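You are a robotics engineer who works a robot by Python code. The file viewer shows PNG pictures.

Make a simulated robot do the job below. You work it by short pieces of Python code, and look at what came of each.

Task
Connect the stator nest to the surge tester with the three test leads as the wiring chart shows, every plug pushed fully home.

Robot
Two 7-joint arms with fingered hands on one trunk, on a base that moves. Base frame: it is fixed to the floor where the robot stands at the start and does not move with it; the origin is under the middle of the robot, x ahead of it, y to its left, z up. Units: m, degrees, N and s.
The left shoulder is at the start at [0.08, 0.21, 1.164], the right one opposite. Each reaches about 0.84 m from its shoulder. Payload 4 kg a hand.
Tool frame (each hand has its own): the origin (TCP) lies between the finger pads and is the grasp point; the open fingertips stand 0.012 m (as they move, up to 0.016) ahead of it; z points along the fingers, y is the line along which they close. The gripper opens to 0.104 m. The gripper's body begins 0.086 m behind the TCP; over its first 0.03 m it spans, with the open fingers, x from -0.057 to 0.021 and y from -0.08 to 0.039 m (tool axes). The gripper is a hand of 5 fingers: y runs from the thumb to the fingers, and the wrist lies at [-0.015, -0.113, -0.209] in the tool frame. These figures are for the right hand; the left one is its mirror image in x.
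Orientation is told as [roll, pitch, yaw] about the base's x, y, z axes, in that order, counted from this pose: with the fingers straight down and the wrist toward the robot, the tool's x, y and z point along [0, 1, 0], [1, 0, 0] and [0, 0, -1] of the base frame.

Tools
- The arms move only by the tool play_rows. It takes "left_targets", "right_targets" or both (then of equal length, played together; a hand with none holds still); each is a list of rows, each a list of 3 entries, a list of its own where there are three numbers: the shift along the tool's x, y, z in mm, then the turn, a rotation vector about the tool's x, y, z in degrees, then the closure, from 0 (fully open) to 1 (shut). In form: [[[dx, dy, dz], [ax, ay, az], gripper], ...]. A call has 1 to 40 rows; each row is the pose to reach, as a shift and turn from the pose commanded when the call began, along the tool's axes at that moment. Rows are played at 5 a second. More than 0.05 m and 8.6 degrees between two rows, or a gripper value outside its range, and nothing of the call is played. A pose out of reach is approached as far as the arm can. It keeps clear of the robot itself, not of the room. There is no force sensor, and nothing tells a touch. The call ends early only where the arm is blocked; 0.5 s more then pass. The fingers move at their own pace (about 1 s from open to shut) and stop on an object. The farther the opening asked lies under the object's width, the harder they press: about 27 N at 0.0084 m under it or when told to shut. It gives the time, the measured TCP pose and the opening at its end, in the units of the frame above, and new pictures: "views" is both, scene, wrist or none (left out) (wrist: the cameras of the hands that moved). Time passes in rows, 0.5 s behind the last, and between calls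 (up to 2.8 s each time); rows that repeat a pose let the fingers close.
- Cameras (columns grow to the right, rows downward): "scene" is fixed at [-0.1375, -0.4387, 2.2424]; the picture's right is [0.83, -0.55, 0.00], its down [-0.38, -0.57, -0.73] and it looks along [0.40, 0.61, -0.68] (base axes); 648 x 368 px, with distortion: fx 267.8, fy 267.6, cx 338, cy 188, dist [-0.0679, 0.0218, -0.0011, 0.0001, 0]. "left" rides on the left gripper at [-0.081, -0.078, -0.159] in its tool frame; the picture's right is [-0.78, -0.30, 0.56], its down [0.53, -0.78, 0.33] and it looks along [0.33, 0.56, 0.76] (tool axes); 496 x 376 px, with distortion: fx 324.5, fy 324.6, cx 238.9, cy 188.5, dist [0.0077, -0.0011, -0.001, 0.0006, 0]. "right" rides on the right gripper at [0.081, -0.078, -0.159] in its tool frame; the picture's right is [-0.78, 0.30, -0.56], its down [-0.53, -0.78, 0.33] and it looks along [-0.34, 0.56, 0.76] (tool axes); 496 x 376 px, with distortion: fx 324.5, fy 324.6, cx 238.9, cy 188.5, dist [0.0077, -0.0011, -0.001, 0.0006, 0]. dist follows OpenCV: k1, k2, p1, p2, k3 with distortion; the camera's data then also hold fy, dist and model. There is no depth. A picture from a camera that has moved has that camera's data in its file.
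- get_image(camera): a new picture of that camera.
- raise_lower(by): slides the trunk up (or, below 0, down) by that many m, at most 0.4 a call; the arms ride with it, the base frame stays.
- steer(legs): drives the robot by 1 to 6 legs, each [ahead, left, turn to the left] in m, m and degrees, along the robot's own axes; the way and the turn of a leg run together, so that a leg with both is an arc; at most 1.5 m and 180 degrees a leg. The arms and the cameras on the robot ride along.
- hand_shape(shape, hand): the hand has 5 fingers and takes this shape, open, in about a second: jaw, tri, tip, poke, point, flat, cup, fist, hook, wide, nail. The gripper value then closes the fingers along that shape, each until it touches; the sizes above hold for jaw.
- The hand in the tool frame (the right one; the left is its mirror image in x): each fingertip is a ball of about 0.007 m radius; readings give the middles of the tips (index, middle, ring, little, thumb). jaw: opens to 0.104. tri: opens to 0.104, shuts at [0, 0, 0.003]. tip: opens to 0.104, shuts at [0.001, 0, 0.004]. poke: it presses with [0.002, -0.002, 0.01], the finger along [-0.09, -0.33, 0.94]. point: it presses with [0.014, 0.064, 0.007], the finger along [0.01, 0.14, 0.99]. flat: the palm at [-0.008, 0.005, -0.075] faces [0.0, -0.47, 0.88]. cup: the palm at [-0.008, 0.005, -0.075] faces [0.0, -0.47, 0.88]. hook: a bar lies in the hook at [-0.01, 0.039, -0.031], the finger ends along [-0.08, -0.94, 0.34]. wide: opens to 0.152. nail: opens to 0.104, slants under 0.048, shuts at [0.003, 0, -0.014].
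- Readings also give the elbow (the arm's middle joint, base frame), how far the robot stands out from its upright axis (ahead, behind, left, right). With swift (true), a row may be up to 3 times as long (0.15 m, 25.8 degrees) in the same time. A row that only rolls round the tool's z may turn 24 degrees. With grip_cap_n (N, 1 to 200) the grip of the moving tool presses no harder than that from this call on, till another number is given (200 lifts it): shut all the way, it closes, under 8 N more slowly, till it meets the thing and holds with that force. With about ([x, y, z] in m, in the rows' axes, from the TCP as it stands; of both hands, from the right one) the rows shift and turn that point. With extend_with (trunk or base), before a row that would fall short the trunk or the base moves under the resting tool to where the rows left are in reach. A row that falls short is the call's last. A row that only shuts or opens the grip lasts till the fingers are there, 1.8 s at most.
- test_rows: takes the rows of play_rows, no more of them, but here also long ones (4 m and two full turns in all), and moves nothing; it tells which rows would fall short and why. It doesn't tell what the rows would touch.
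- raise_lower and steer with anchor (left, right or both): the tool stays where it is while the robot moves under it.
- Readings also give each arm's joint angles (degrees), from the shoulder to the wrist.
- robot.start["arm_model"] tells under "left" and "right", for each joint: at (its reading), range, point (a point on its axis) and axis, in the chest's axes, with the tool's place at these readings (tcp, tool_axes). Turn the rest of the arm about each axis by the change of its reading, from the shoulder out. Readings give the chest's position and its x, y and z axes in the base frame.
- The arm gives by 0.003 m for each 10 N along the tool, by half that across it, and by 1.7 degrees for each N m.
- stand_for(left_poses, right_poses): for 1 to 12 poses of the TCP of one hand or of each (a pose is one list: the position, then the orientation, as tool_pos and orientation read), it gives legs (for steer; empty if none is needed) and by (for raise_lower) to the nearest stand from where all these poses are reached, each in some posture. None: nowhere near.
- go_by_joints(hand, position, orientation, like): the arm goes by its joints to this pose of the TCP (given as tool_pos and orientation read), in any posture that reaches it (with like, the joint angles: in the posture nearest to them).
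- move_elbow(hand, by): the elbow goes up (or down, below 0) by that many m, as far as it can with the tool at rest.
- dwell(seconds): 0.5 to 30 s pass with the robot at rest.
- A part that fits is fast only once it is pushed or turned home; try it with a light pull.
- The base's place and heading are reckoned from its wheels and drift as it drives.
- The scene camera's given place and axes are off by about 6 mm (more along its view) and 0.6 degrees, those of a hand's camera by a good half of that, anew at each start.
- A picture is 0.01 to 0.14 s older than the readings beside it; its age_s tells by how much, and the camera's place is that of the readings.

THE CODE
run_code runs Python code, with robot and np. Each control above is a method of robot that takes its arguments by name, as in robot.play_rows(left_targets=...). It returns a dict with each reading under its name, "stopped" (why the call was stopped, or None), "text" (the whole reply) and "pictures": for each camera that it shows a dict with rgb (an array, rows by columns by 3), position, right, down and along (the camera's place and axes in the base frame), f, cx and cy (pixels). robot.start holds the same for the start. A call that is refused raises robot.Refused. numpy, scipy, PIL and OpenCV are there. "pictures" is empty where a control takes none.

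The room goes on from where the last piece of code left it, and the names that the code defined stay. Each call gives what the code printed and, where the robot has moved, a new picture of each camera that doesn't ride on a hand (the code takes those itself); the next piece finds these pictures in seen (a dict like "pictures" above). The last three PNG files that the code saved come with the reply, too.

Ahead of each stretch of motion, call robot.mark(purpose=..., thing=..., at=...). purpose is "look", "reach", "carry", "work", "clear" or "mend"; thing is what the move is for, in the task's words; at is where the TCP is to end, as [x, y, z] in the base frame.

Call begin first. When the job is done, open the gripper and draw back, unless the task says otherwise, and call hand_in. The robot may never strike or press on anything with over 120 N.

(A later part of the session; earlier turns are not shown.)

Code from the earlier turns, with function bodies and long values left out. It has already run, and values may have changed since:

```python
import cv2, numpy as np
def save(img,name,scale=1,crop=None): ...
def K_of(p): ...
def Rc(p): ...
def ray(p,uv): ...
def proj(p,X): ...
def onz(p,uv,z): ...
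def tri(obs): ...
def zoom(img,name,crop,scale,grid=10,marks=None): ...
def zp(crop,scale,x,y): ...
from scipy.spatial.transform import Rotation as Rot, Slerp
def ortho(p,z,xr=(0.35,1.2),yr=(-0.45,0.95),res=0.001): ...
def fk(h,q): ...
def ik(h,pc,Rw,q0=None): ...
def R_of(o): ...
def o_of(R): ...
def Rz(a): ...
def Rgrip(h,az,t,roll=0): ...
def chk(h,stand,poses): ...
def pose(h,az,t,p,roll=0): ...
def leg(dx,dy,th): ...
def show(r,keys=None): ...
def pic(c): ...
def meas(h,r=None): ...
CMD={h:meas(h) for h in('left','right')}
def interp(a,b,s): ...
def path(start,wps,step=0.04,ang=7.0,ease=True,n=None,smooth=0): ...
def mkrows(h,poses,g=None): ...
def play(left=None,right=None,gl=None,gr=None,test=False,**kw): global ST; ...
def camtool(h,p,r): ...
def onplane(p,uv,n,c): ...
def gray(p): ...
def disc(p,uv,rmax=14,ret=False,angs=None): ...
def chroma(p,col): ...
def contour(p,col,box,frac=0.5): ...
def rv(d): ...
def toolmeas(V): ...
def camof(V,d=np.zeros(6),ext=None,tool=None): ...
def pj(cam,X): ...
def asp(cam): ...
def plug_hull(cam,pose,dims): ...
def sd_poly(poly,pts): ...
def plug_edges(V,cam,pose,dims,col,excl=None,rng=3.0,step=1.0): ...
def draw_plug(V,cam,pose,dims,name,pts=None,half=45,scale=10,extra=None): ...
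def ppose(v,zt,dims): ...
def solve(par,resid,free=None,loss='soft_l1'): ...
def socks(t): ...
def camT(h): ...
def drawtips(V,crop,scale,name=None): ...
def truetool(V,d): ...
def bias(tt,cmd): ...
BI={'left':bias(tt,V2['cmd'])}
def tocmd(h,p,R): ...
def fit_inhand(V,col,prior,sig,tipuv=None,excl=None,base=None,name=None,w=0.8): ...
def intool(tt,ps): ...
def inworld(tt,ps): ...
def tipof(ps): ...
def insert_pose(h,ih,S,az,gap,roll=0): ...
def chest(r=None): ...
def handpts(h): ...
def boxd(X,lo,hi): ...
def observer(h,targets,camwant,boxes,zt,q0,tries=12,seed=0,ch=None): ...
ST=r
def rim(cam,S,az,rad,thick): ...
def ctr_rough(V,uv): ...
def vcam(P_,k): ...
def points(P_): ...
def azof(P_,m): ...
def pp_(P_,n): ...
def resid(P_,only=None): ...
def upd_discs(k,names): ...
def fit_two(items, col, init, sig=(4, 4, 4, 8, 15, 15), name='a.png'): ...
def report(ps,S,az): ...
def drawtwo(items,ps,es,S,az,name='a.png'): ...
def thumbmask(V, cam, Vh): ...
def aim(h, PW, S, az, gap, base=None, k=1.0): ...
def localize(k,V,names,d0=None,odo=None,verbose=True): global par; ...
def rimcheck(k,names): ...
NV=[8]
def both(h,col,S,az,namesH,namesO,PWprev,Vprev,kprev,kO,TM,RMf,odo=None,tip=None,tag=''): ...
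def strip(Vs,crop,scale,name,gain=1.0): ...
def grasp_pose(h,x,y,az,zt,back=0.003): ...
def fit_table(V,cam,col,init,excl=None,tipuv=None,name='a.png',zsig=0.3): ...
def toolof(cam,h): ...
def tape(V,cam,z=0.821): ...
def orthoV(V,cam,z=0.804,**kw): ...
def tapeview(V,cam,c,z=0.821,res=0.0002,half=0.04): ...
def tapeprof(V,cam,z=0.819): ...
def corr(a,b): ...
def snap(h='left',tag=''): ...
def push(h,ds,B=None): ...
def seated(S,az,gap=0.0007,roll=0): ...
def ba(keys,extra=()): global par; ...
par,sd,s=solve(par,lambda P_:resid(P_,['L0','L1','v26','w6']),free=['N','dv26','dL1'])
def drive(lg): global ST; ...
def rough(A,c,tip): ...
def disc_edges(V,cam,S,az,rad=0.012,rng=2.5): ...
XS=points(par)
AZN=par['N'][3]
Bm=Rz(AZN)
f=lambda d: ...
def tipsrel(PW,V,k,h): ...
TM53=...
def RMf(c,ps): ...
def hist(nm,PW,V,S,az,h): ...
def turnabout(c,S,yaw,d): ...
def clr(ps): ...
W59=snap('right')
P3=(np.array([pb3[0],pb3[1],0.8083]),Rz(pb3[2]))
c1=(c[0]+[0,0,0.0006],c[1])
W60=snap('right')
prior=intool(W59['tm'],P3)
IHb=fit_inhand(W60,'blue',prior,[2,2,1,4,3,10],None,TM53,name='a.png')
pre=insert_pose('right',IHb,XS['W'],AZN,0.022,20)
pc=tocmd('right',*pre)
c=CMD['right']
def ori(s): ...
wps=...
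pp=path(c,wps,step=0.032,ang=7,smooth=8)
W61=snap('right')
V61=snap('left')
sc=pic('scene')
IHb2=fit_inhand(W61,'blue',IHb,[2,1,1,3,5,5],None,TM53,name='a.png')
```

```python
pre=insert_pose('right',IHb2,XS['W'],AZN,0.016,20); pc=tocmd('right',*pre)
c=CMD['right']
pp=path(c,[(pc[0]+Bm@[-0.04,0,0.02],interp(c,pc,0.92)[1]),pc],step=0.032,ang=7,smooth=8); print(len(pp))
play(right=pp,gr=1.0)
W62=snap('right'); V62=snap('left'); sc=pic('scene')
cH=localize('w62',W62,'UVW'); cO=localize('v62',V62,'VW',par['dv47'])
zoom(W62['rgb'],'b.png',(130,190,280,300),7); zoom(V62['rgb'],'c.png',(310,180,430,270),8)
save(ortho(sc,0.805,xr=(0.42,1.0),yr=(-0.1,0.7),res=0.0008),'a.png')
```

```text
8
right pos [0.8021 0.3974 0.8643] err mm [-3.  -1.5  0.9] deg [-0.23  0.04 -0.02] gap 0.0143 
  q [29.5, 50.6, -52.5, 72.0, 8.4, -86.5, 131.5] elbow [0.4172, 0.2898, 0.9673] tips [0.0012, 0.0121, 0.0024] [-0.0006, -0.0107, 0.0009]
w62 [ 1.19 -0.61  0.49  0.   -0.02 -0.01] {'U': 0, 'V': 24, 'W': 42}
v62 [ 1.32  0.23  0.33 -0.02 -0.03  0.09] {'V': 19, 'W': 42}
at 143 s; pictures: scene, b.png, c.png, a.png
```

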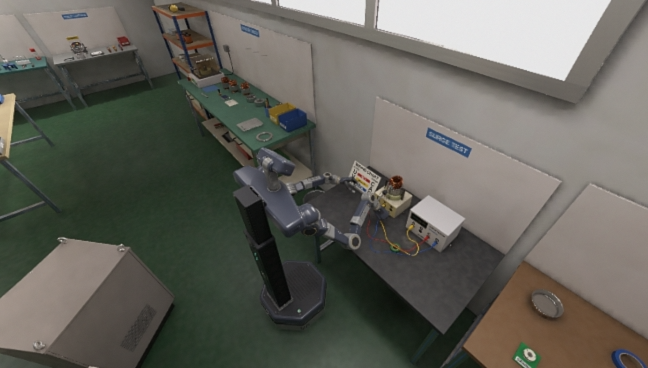

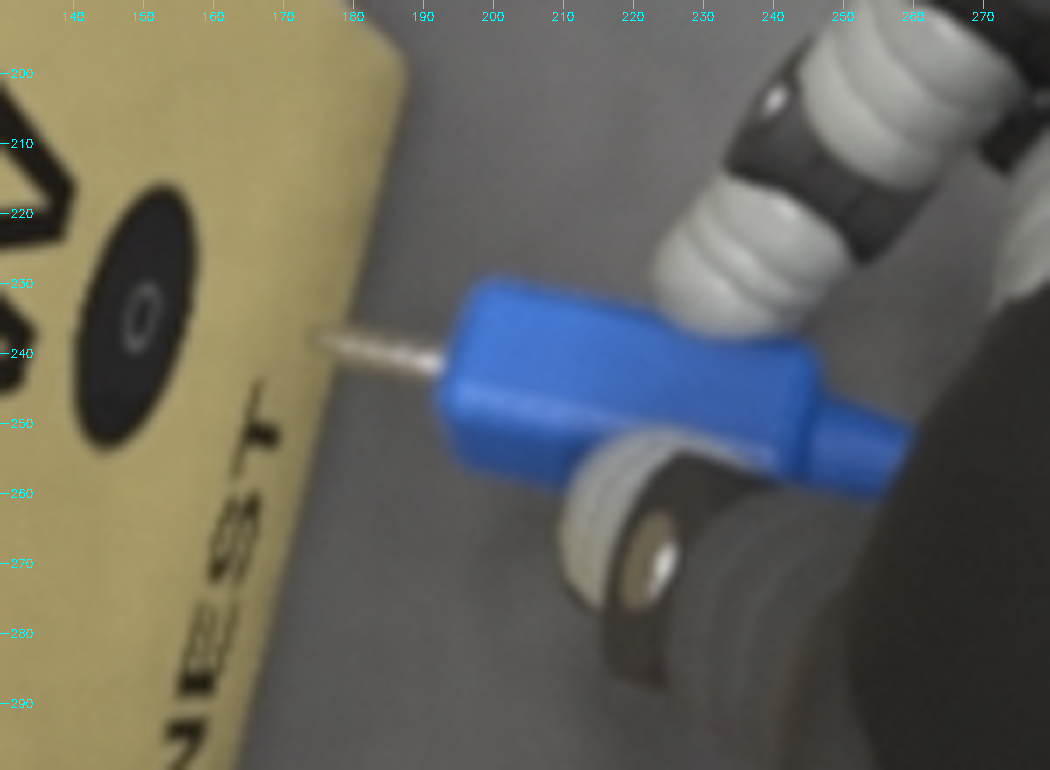

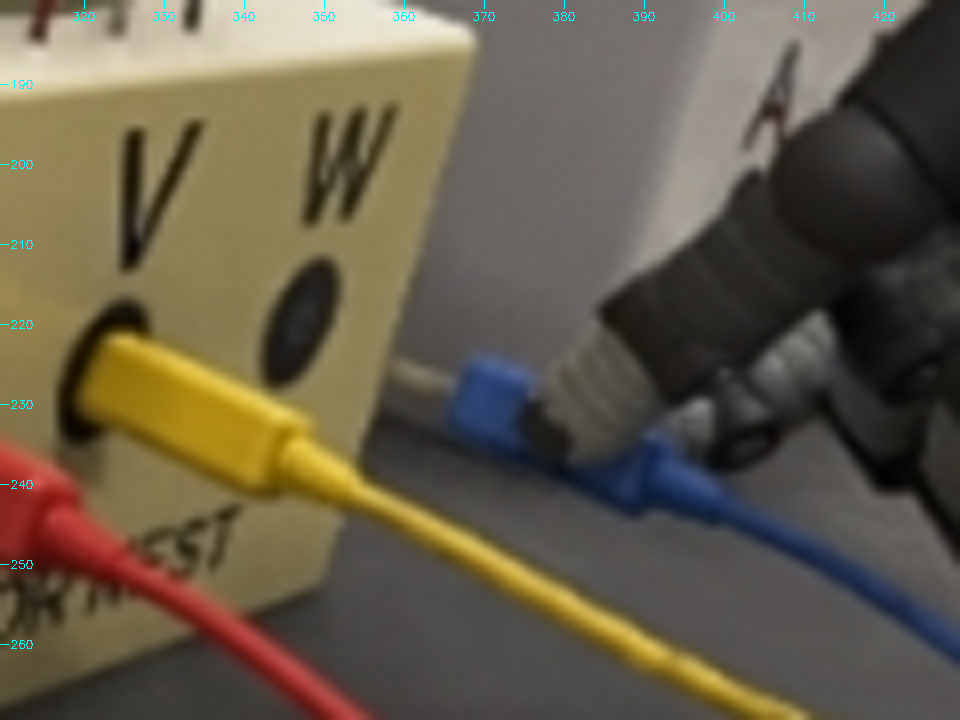

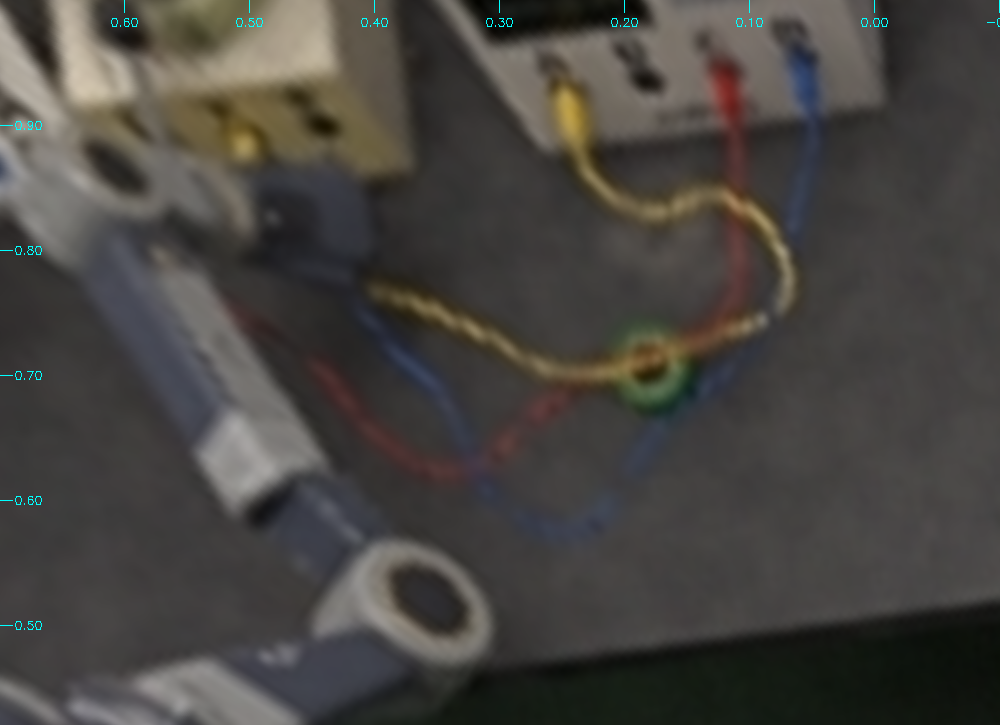

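```python
RM62=[[(392,215),(380,222),(375.5,226),(373.5,231),(375,237),(381,239.5),(388,237),(393,233),(410,222)]]
tt=toolof(cH,'right'); init=inworld(tt,IHb2)
tipuv=pj(camT('right'),tipof(IHb2))[0]; print(tipuv)
items=[(W62,cH,TM53,np.array([tipuv[0],tipuv[1]-0.1,0.5])),(V62,cO,RM62,None)]
PW62,es=fit_two(items,'blue',init); S=XS['W']; report(PW62,S,AZN); drawtwo(items,PW62,es,S,AZN)
print(tipsrel(PW62,W62,'w62','right')); hist('W62',PW62,W62,S,AZN,'right')
print('roll', np.degrees(Rot.from_matrix(Rz(AZN).T@PW62[1]).as_rotvec()))
ref62=pj(cO,PW62[0])[0]
def RMf(c,ps): return [(np.array(RM62[0])+pj(c,ps[0])[0]-ref62).tolist()]
NV[0]=63
```

```text
[173.4751 237.9776]
d [ 0.3  -0.45 -1.25  2.92 -1.32  0.28] +- [0.11 0.16 0.19 1.48 0.86 0.81] n [64, 34] cost 3.2
tip rel. hole (ahead,left,up) mm [-15.76  -0.96   0.19] body gap 29.91 yaw -0.2 pitch up 1.3
([array([ -5.4, -11. ,   4.6]), array([-6.1, 11.9,  3.9])], array([-0.07, -1.  ,  0.04]))
W62 gap 29.91 tip [-1.   0.2] yaw -0.2 pitch 1.3 cmd [-50.6   0.9   3.7] meas [-53.5  -1.    4.3] err [-2.9 -1.8  0.7] rot [-0.19  0.08 -0.01]
roll [22.728  -1.3159  0.0228]
at 143 s; pictures: a.png
```

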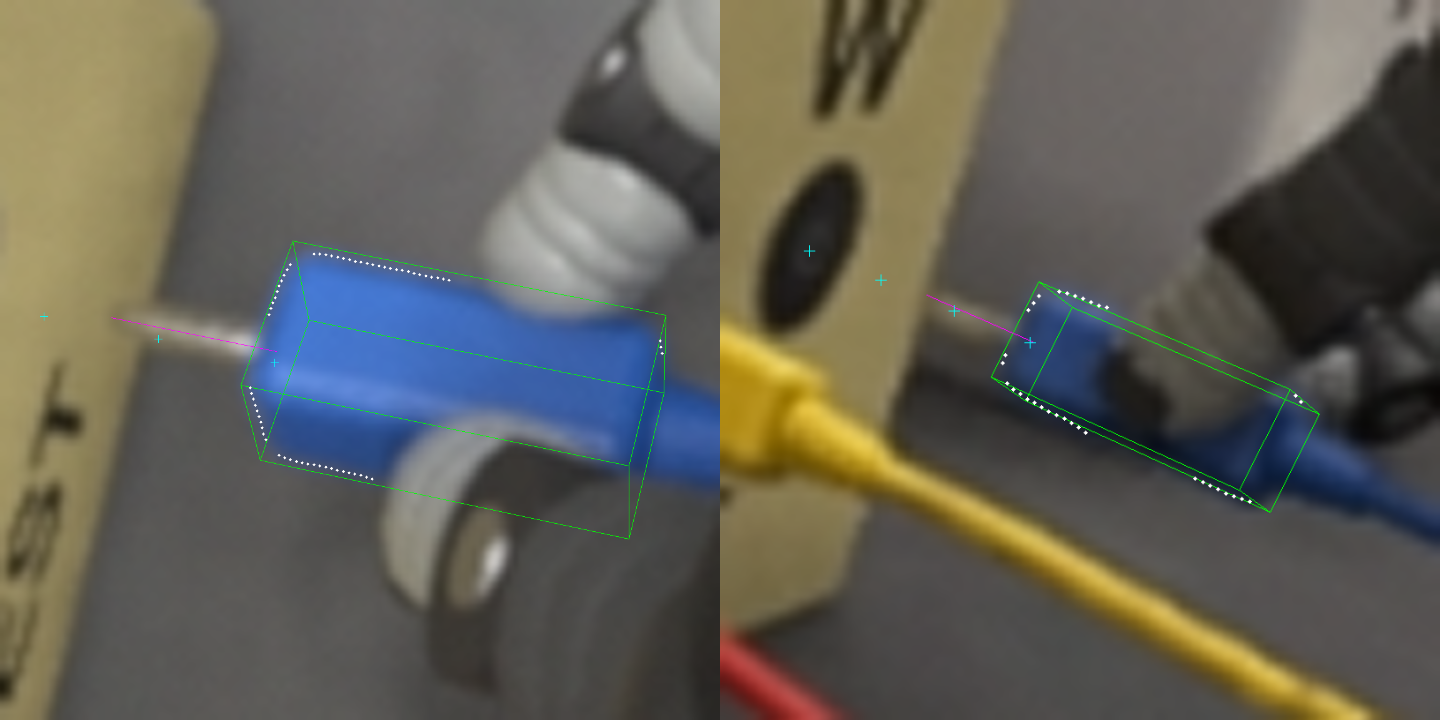

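```python
tg=aim('right',PW62,S+[0,0,0.0004],AZN-1.3,0.002,k=0.8); c=CMD['right']
robot.mark(purpose='carry',thing='blue test lead plug to socket W',at=[float(v) for v in tg[0]])
play(right=[interp(c,tg,s) for s in (0.4,0.8,1.0)],gr=1.0)
PW63,W63,V63,k63=both('right','blue',S,AZN,'VW','VW',PW62,W62,'w62','v62',TM53,RMf)
hist('W63',PW63,W63,S,AZN,'right')
```

```text
right pos [0.8169 0.3997 0.8654] err mm [-1.8 -2.5  1.2] deg [-0.36 -0.24 -0.08] gap 0.0143 
  q [26.5, 53.2, -51.2, 66.9, 9.1, -85.9, 132.1] elbow [0.43, 0.2941, 0.9731] tips [0.0012, 0.0121, 0.0024] [-0.0006, -0.0107, 0.0009]
v63 [ 0.62 -0.26 -0.11  0.   -0.03 -0.01] {'V': 25, 'W': 40}
w63 [ 1.21  0.1   0.41 -0.03 -0.03  0.09] {'V': 17, 'W': 41}
d [ 0.12  0.04  0.12 -0.5  -0.62  0.34] +- [0.11 0.2  0.19 1.51 1.   1.27] n [65, 32] cost 2.4
tip rel. hole (ahead,left,up) mm [-1.67  0.26  0.15] body gap 15.82 yaw -1.1 pitch up 1.2
in hand [2.5415 0.4814 8.5086] tip [26.4372 -1.8776 25.7529]
W63 gap 15.82 tip [0.3 0.1] yaw -1.1 pitch 1.2 cmd [-36.7   2.4   4.5] meas [-38.9   0.4   4.9] err [-2.2 -2.   0.4] rot [-0.32 -0.21 -0.07]
at 144 s; pictures: scene, a.png
```

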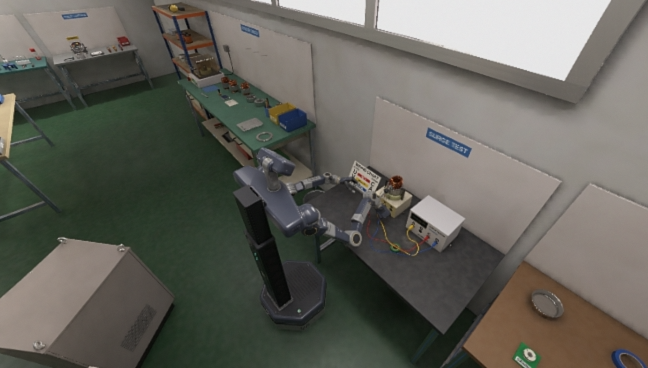

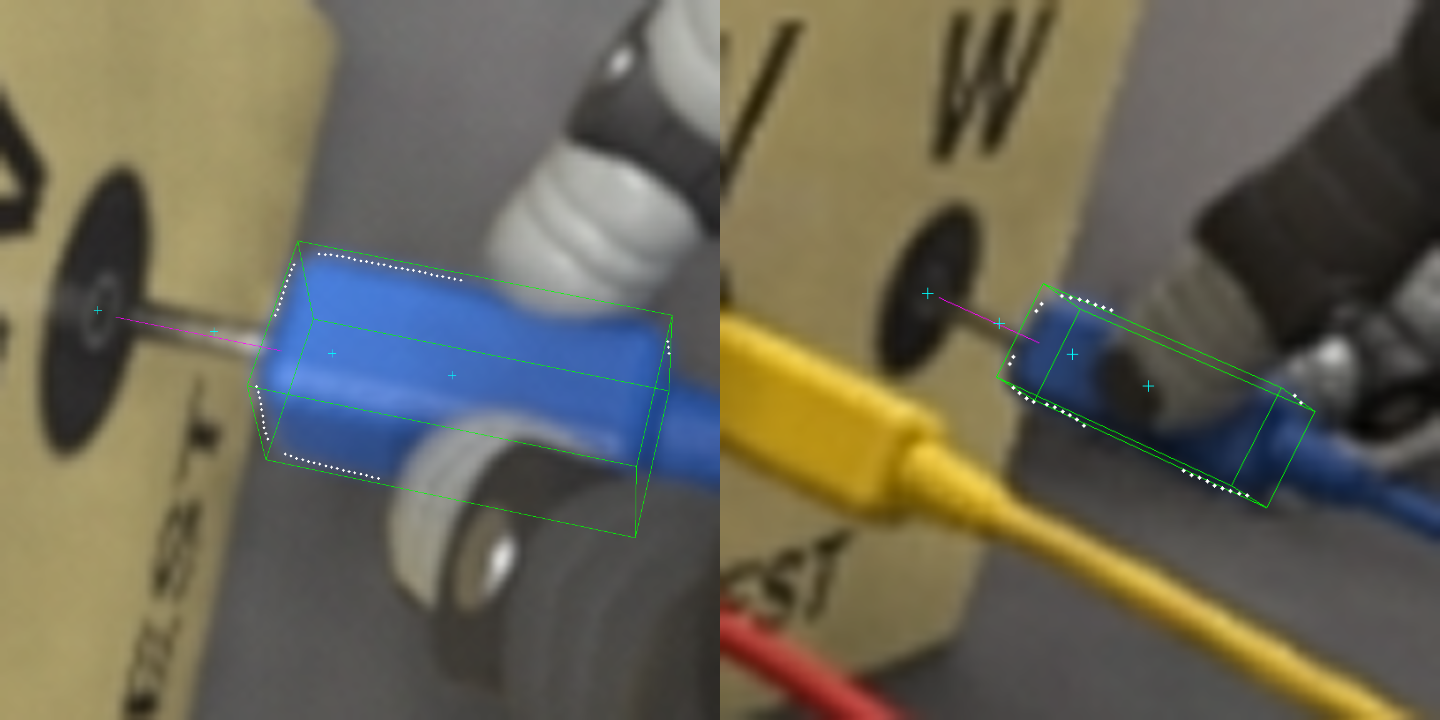

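```python
robot.mark(purpose='work',thing='blue test lead plug into socket W',at=[float(v) for v in CMD['right'][0]+Bm@[0.025,0.001,0]])
push('right',[(2,0,0),(4,0,0),(6,0,0.1),(8,0,0.2)])
PW64,W64,V64,k64=both('right','blue',S,AZN,'VW','VW',PW63,W63,k63,'v62',TM53,RMf)
hist('W64',PW64,W64,S,AZN,'right'); print(tipsrel(PW64,W64,k64,'right'),np.round(W64['tips'][[0,4]]*1000,1))
```

```text
right pos [0.8242 0.4001 0.8651] err mm [-2.4 -3.1  0.7] deg [-0.36 -0.15 -0.24] gap 0.0143 
  q [25.4, 54.2, -50.7, 64.6, 9.4, -85.1, 132.0] elbow [0.434, 0.2992, 0.9792] tips [0.0012, 0.0121, 0.0024] [-0.0006, -0.0107, 0.0009]
v64 [ 0.31  0.34  0.05  0.01 -0.03  0.  ] {'V': 25, 'W': 41}
w64 [ 0.67  0.05  0.59 -0.05 -0.03  0.03] {'V': 16, 'W': 40}
d [-0.58 -0.01 -0.05  0.75  0.08 -0.01] +- [0.11 0.22 0.19 1.57 0.96 1.32] n [62, 32] cost 3.2
tip rel. hole (ahead,left,up) mm [3.96 0.26 0.67] body gap 10.19 yaw -1.2 pitch up 1.1
in hand [2.0407 0.537  8.2099] tip [25.9111 -1.8173 25.4898]
W64 gap 10.19 tip [0.3 0.7] yaw -1.2 pitch 1.1 cmd [-28.7   2.4   4.7] meas [-32.5  -0.2   5.4] err [-3.8 -2.6  0.7] rot [-0.3  -0.11 -0.19]
([array([ -5. , -11. ,   4.7]), array([-5.5, 11.9,  3.9])], array([-0.08, -1.  ,  0.04])) [[  1.2  12.1   2.4]
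 [ -0.6 -10.7   0.9]]
at 145 s; pictures: scene, a.png
```

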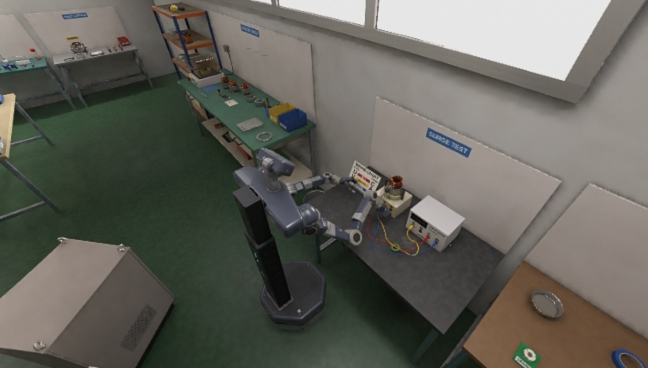

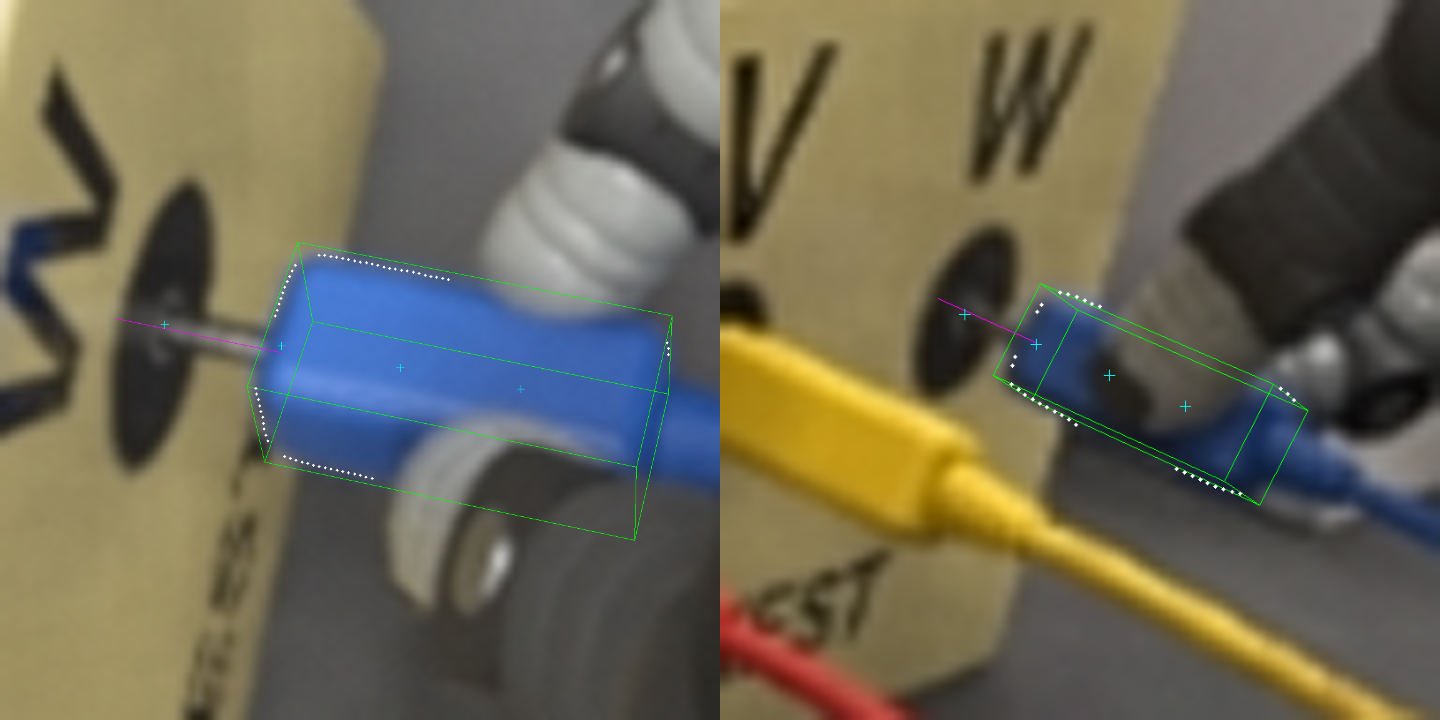

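```python
c=CMD['right']; Sc=S
ds=[2.5,5,7.5,10,12.3,14.5,16.5]; ys=[0,0,-0.3,-0.7,-1.1,-1.4,-1.5]
rows=[turnabout(c,S+Bm@[0.003,0,0],y,(d,0,-0.1*i/2)) for i,(d,y) in enumerate(zip(ds,ys))]
print(np.round(Bm.T@(rows[-1][0]-c[0])*1000,1))
play(right=rows,gr=1.0)
PW65,W65,V65,k65=both('right','blue',S,AZN,'VW','VW',PW64,W64,k64,'v62',TM53,RMf)
hist('W65',PW65,W65,S,AZN,'right'); print(tipsrel(PW65,W65,k65,'right'),np.round(W65['tips'][[0,4]]*1000,1))
```

```text
[16.6  0.8 -0.3]
right pos [0.8353 0.4009 0.8656] err mm [-7.6 -5.3  1.5] deg [-0.07  0.43 -0.43] gap 0.0143 
  q [22.4, 56.7, -49.4, 58.9, 9.8, -84.3, 133.0] elbow [0.4498, 0.3073, 0.9898] tips [0.0012, 0.0121, 0.0024] [-0.0027, -0.0103, 0.0003]
v65 [ 0.44 -0.17  0.33  0.01 -0.03  0.01] {'V': 18, 'W': 27}
w65 [ 0.46  0.01  0.34 -0.09 -0.03  0.05] {'V': 16, 'W': 31}
d [-1.7  -0.21 -0.59 -1.17  3.82  1.21] +- [0.13 0.21 0.21 1.85 1.04 1.09] n [56, 38] cost 11.3
tip rel. hole (ahead,left,up) mm [13.69 -0.11 -1.  ] body gap 0.45 yaw -0.3 pitch up -2.5
in hand [0.3272 0.8559 7.7128] tip [22.9527 -2.1768 26.4965]
W65 gap 0.45 tip [-0.1 -1. ] yaw -0.3 pitch -2.5 cmd [-12.1   3.2   4.4] meas [-21.1  -0.5   6. ] err [-8.9 -3.7  1.6] rot [-0.    0.43 -0.46]
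([array([ -3.9, -10.8,   4.8]), array([-5.9, 11.9,  3.6])], array([-0.1 , -0.99,  0.02])) [[  1.2  12.1   2.4]
 [ -2.7 -10.3   0.3]]
at 146 s; pictures: scene, a.png
```

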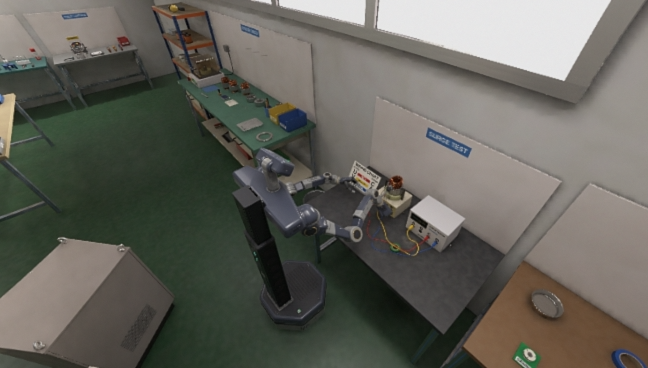

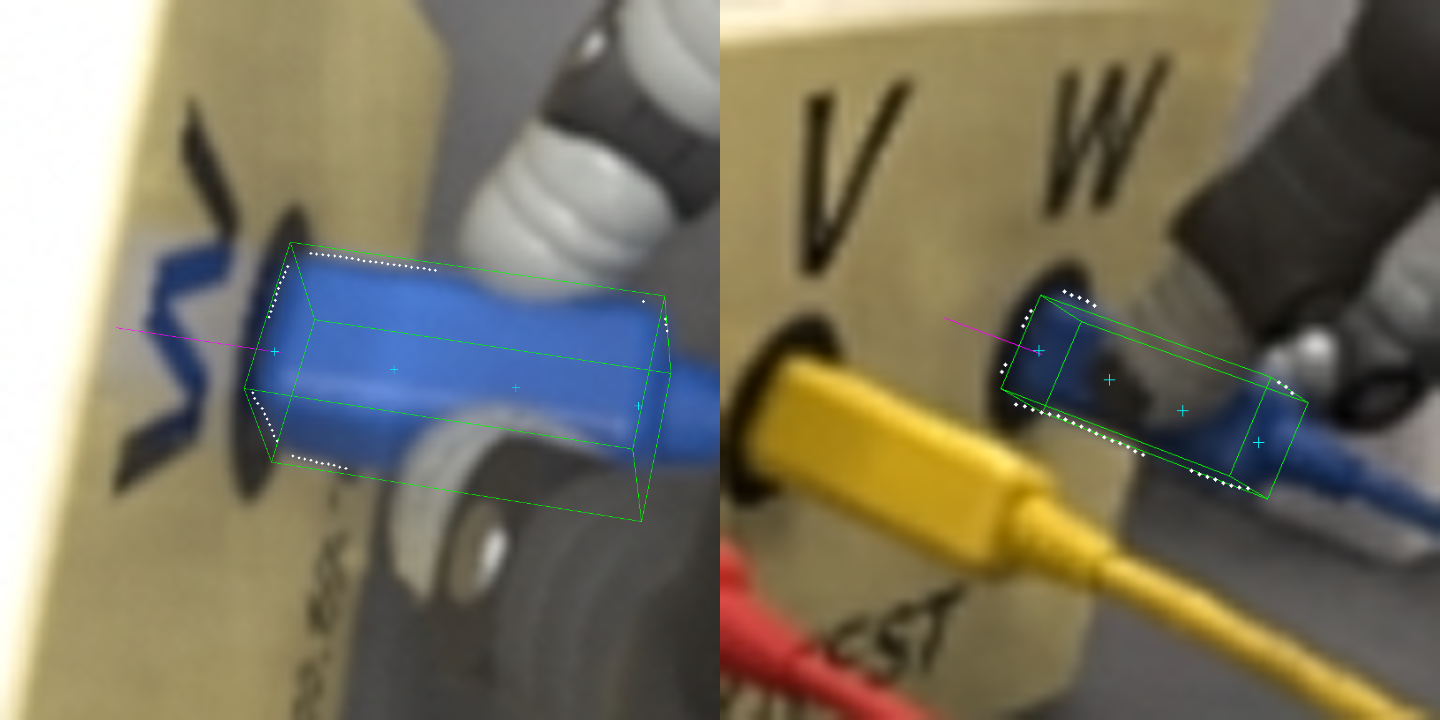

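```python
robot.mark(purpose='work',thing='blue test lead plug in socket W: press home and light pull',at=[float(v) for v in CMD['right'][0]+Bm@[-0.0105,-0.001,0]])
push('right',[(1.5,0,0),(1.5,0,0),(-2.5,-0.4,0),(-7,-0.8,0),(-10.3,-1,0)])
PW66,W66,V66,k66=both('right','blue',S,AZN,'VW','VW',PW65,W65,k65,'v62',TM53,RMf)
hist('W66',PW66,W66,S,AZN,'right'); print(tipsrel(PW66,W66,k66,'right'),np.round(W66['tips'][[0,4]]*1000,1))
```

```text
right pos [0.834  0.4014 0.8658] err mm [ 1.2 -2.5  1.7] deg [-0.07 -0.04 -0.11] gap 0.0139 
  q [23.4, 55.5, -49.4, 61.4, 9.0, -84.7, 133.0] elbow [0.442, 0.3019, 0.9879] tips [0.0024, 0.0116, 0.0029] [-0.0027, -0.0103, 0.0003]
v66 [-0.1   0.18 -0.    0.02 -0.03 -0.04] {'V': 18, 'W': 29}
w66 [ 0.44 -0.05  0.39 -0.07 -0.03  0.05] {'V': 11, 'W': 29}
d [ 0.75  0.03  0.37 -0.75 -0.7   0.11] +- [0.13 0.27 0.23 1.76 1.19 1.47] n [58, 35] cost 11.8
tip rel. hole (ahead,left,up) mm [13.49  0.09 -0.16] body gap 0.66 yaw -0.2 pitch up -1.3
in hand [1.1395 0.7587 7.9007] tip [23.9895 -2.3295 26.4015]
W66 gap 0.66 tip [ 0.1 -0.2] yaw -0.2 pitch -1.3 cmd [-22.4   2.2   4.4] meas [-21.6  -0.6   6.2] err [ 0.8 -2.8  1.8] rot [-0.12 -0.09 -0.14]
([array([ -3.3, -10.5,   4.7]), array([-6.6, 11.8,  3.4])], array([-0.1 , -0.99,  0.  ])) [[  2.4  11.6   2.9]
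 [ -2.7 -10.3   0.3]]
at 148 s; pictures: scene, a.png
```

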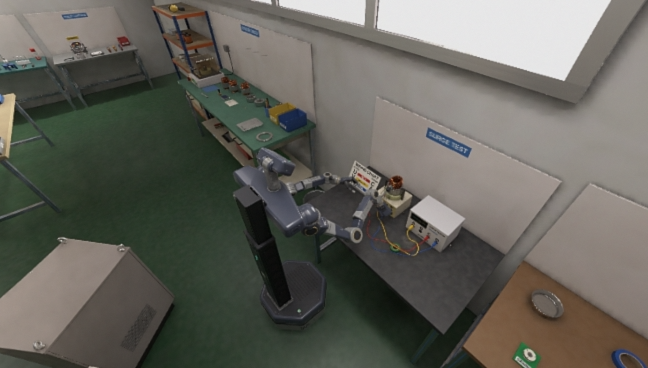

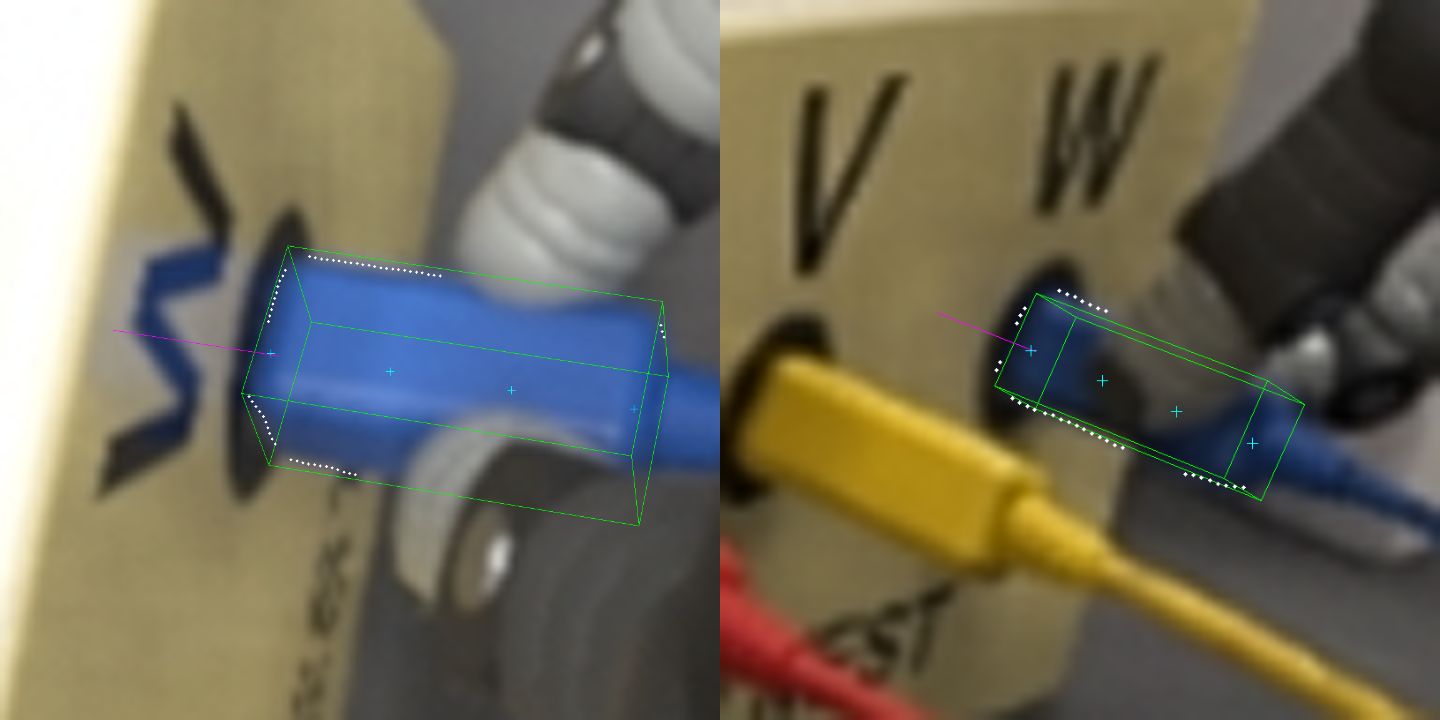

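```python
Xp=points(par); pts={m:Xp[m] for m in 'UVWACD'}; pts['tape']=np.array([0.695,0.174,0.82])
def camat(h,ps):
    c=camT(h); return ps[0]+ps[1]@c[0], ps[1]@c[1]
for p,az,t,ro in [((0.66,0.40,0.98),20,36,20),((0.66,0.38,0.98),30,36,10),((0.64,0.36,1.0),25,36,10),((0.66,0.36,0.98),15,36,20),((0.66,0.33,0.97),25,36,10),((0.66,0.33,0.97),15,36,10)]:
    ps=(np.array(p),Rgrip('right',az,t,ro)); cm=camat('right',ps)
    print(p,az,ro,{m:np.round(pj(cm,x)[0]).astype(int).tolist() for m,x in pts.items()})
L=CMD['left']; print(L[0],L[1][:,2], ST['left_joint angles'])
```

```text
(0.66, 0.4, 0.98) 20 20 {'U': [33, 258], 'V': [67, 206], 'W': [100, 158], 'A': [188, 26], 'C': [236, -45], 'D': [258, -78], 'tape': [337, 90]}
(0.66, 0.38, 0.98) 30 10 {'U': [13, 253], 'V': [62, 209], 'W': [105, 170], 'A': [217, 68], 'C': [273, 17], 'D': [298, -5], 'tape': [346, 150]}
(0.64, 0.36, 1.0) 25 10 {'U': [-8, 279], 'V': [37, 232], 'W': [77, 191], 'A': [180, 84], 'C': [231, 32], 'D': [254, 8], 'tape': [307, 154]}
(0.66, 0.36, 0.98) 15 20 {'U': [3, 314], 'V': [36, 256], 'W': [67, 203], 'A': [150, 58], 'C': [193, -18], 'D': [213, -53], 'tape': [305, 111]}
(0.66, 0.33, 0.97) 25 10 {'U': [-53, 313], 'V': [2, 258], 'W': [50, 209], 'A': [168, 89], 'C': [225, 30], 'D': [250, 5], 'tape': [309, 166]}
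(0.66, 0.33, 0.97) 15 10 {'U': [-65, 371], 'V': [-14, 302], 'W': [30, 243], 'A': [135, 102], 'C': [183, 37], 'D': [203, 9], 'tape': [287, 159]}
[0.7532 0.6664 0.907 ] [ 0.1649 -0.8929 -0.4189] [18.1, 43.4, -41.5, 48.0, 122.3, -47.0, -51.1]
at 148 s; pictures: none, as the robot has not moved
```

```python
for p,az,t,ro in [((0.65,0.37,0.99),30,36,0),((0.64,0.38,0.99),28,36,0),((0.65,0.38,0.98),35,36,0)]:
    ps=(np.array(p),Rgrip('right',az,t,ro)); cm=camat('right',ps)
    print(p,az,ro,{m:np.round(pj(cm,x)[0]).astype(int).tolist() for m,x in pts.items()})
c=CMD['right']; c1=(c[0]+Bm@[0.002,0,0],c[1]); up=(c[0]+Bm@[-0.02,0.008,0.045],c[1])
endr=(np.array([0.65,0.385,0.99]),Rgrip('right',30,36,2))
pr_=path(c,[up,endr],step=0.035,ang=7,smooth=8); print(len(pr_))
L=CMD['left']; endl=(L[0]+[-0.11,0.0,0.08],L[1])
pl_=path(L,[endl],step=0.035,n=len(pr_)-2)
play(right=[c1]*3+pr_,left=[L]*5+pl_,gr=0.62,gl=0.5,test=True);
print(np.round([p[0] for p in pr_],3))
```

```text
(0.65, 0.37, 0.99) 30 0 {'U': [-13, 274], 'V': [43, 232], 'W': [91, 196], 'A': [205, 110], 'C': [258, 70], 'D': [280, 54], 'tape': [323, 188]}
(0.64, 0.38, 0.99) 28 0 {'U': [-11, 269], 'V': [43, 226], 'W': [90, 190], 'A': [199, 104], 'C': [250, 65], 'D': [271, 48], 'tape': [317, 177]}
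(0.65, 0.38, 0.98) 35 0 {'U': [5, 244], 'V': [61, 208], 'W': [110, 177], 'A': [228, 100], 'C': [284, 64], 'D': [308, 48], 'tape': [343, 186]}
8
every row is in reach
left fingertips at the last pose, as now bent (base frame): [[0.664, 0.658, 0.999], [0.634, 0.711, 0.998], [0.639, 0.727, 0.987], [0.643, 0.738, 0.981], [0.618, 0.666, 0.97]]
right fingertips at the last pose, as now bent (base frame): [[0.657, 0.375, 0.989], [0.612, 0.364, 1.033], [0.596, 0.357, 1.028], [0.584, 0.352, 1.025], [0.642, 0.392, 0.989]]
[[0.826 0.406 0.879]
 [0.808 0.407 0.906]
 [0.781 0.405 0.924]
 [0.752 0.4   0.939]
 [0.723 0.396 0.954]
 [0.694 0.392 0.968]
 [0.665 0.387 0.983]
 [0.65  0.385 0.99 ]]
at 148 s; pictures: scene
```

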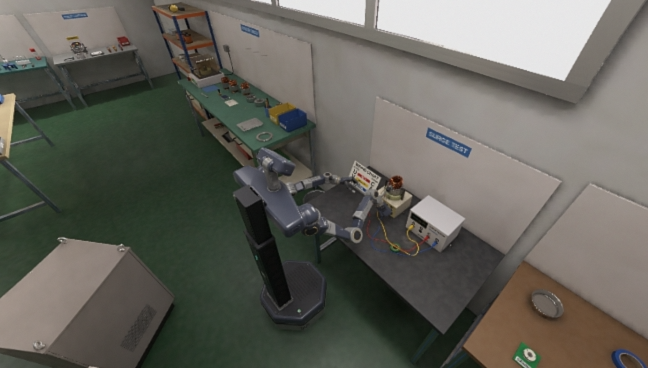

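```python
robot.mark(purpose='clear',thing='blue test lead plug in socket W',at=[float(v) for v in endr[0]])
play(right=[c1]*3+pr_[:4],gr=0.62)
W67=snap('right'); V67=snap('left')
save(np.hstack([cv2.resize(W67['rgb'],None,fx=1.6,fy=1.6,interpolation=cv2.INTER_CUBIC),cv2.resize(V67['rgb'],None,fx=1.6,fy=1.6,interpolation=cv2.INTER_CUBIC)]),'a.png')
zoom(V67['rgb'],'b.png',(275,180,480,270),6)
cH=localize('w67',W67,'UVW'); cO=localize('v67',V67,'UVW',par['dv62'])
for m,col in [('U','red'),('V','yellow'),('W','blue')]:
    items=[(W67,cH,None,None),(V67,cO,None,None)]
    PW,es=fit_two(items,col,seated(XS[m],AZN,roll=20),sig=(4,1,1,10,3,3)); print(m,end=' '); report(PW,XS[m],AZN)
zoom(W67['rgb'],'c.png',(0,140,200,376),5)
```

```text
right pos [0.7503 0.3974 0.9389] err mm [-1.9 -2.9 -0.1] deg [ 0.08  0.06 -0.17] gap 0.0383 
  q [35.6, 51.6, -55.0, 91.7, 8.7, -99.8, 122.5] elbow [0.4086, 0.2629, 0.9681] tips [-0.0005, 0.0269, 0.004] [-0.0008, -0.0276, 0.0034]
w67 [-0.8   0.22  0.36  0.03 -0.   -0.01] {'U': 13, 'V': 20, 'W': 30}
v67 [ 0.07 -0.92  0.14 -0.09 -0.03  0.06] {'U': 25, 'V': 17, 'W': 30}
d [ 0.14 -0.62 -0.21 -4.43 -0.9   0.2 ] +- [0.16 0.11 0.1  1.07 0.65 0.47] n [60, 74] cost 3.6
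U tip rel. hole (ahead,left,up) mm [13.6  -0.55  0.57] body gap 0.56 yaw -0.1 pitch up 0.9
d [-0.15  0.17 -0.09  4.83 -0.06 -0.26] +- [0.17 0.07 0.11 0.89 0.69 0.46] n [105, 69] cost 8.3
V tip rel. hole (ahead,left,up) mm [13.31  0.05  0.45] body gap 0.85 yaw -0.3 pitch up -0.0
d [ 0.28  0.29 -0.03  2.74 -0.16 -0.36] +- [0.2  0.1  0.12 1.31 0.78 0.67] n [95, 65] cost 8.7
W tip rel. hole (ahead,left,up) mm [13.74  0.08  0.59] body gap 0.42 yaw -0.4 pitch up 0.0
at 149 s; pictures: scene, a.png, b.png, c.png
```

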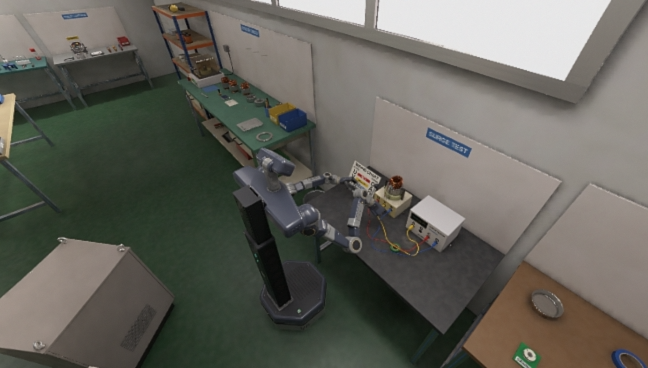

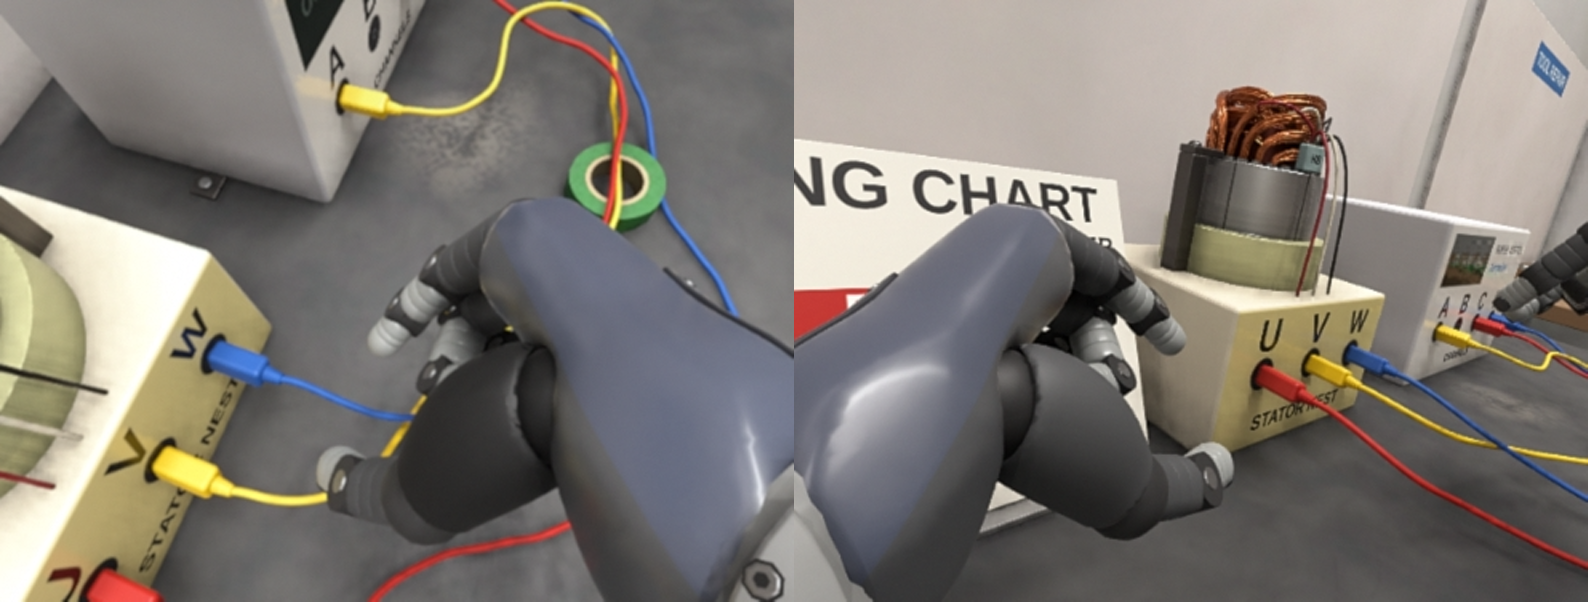

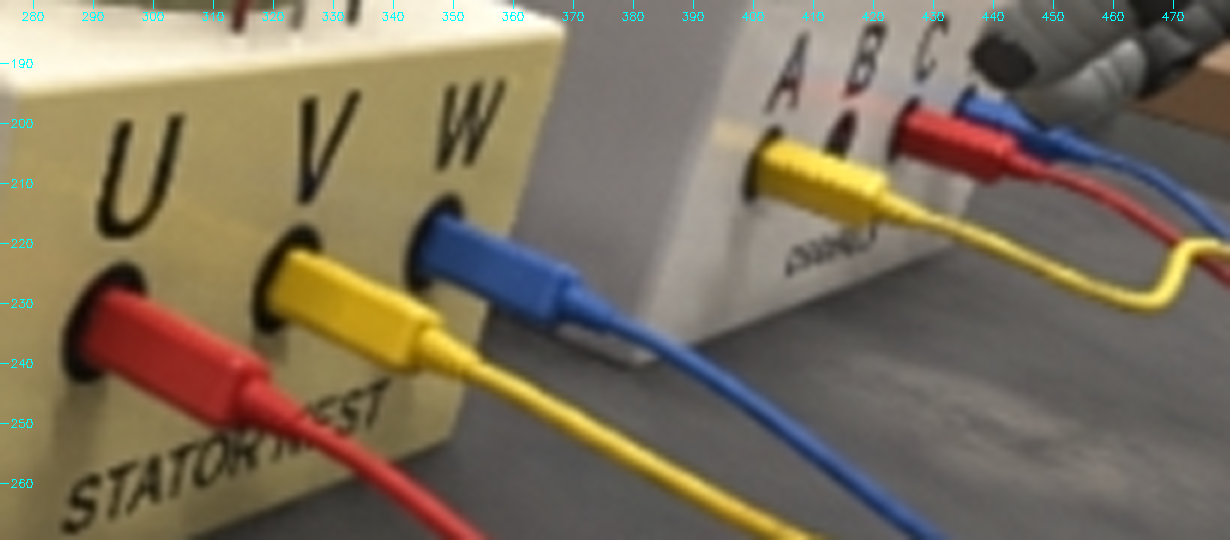

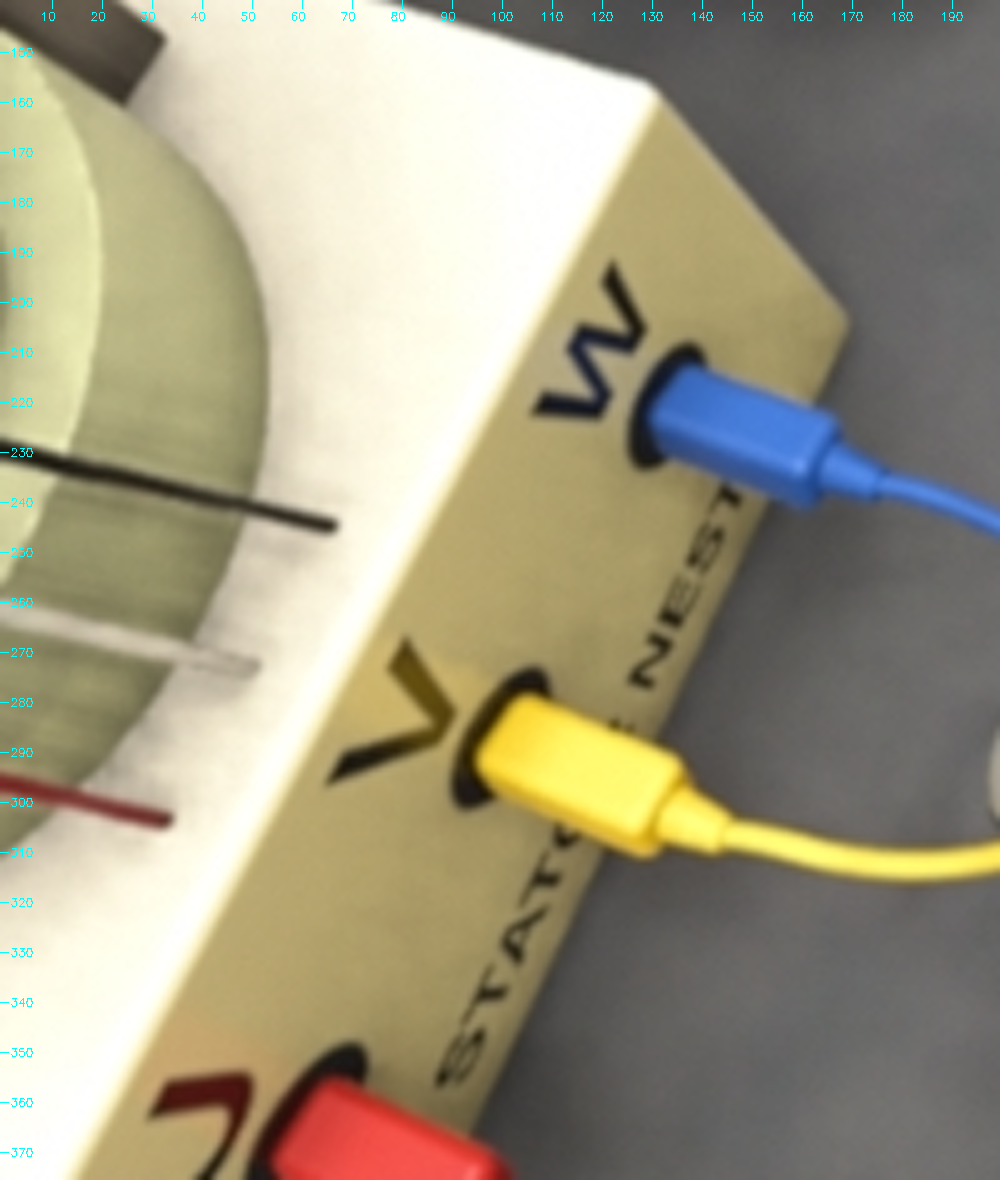

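```python
robot.mark(purpose='clear',thing='both hands away from the test leads',at=[float(v) for v in endr[0]])
prr=path(CMD['right'],[endr],step=0.035,n=6); pll=path(CMD['left'],[endl],step=0.035,n=6)
play(right=prr,left=pll,gr=[0.5,0.4,0.3,0.2,0.1,0.0],gl=[0.6,0.5,0.4,0.25,0.1,0.0])
W68=snap('right'); V68=snap('left'); sc=pic('scene')
save(np.hstack([cv2.resize(W68['rgb'],None,fx=1.6,fy=1.6,interpolation=cv2.INTER_CUBIC),cv2.resize(V68['rgb'],None,fx=1.6,fy=1.6,interpolation=cv2.INTER_CUBIC)]),'a.png')
zoom(W68['rgb'],'b.png',(180,0,340,140),7)
zoom(sc['rgb'],'c.png',(320,150,470,280),7)
```

```text
left pos [0.6401 0.6659 0.9854] err mm [-3.1 -0.5 -1.6] deg [-0.15 -0.06 -0.01] gap 0.097 
  q [44.7, 32.8, -59.4, 89.1, 101.0, -42.4, -19.9] elbow [0.2379, 0.9341, 0.9064] tips [-0.0006, 0.058, 0.0022] [0.0002, -0.0584, 0.0022]
right pos [0.6498 0.3836 0.9902] err mm [-0.2 -1.4  0.2] deg [ 0.04  0.14 -0.3 ] gap 0.097 
  q [53.1, 48.5, -63.1, 120.8, 10.8, -105.9, 103.5] elbow [0.3572, 0.216, 0.9582] tips [-0.0008, 0.057, 0.0032] [-0.0006, -0.0585, 0.0021]
at 154 s; pictures: scene, a.png, b.png, c.png
```

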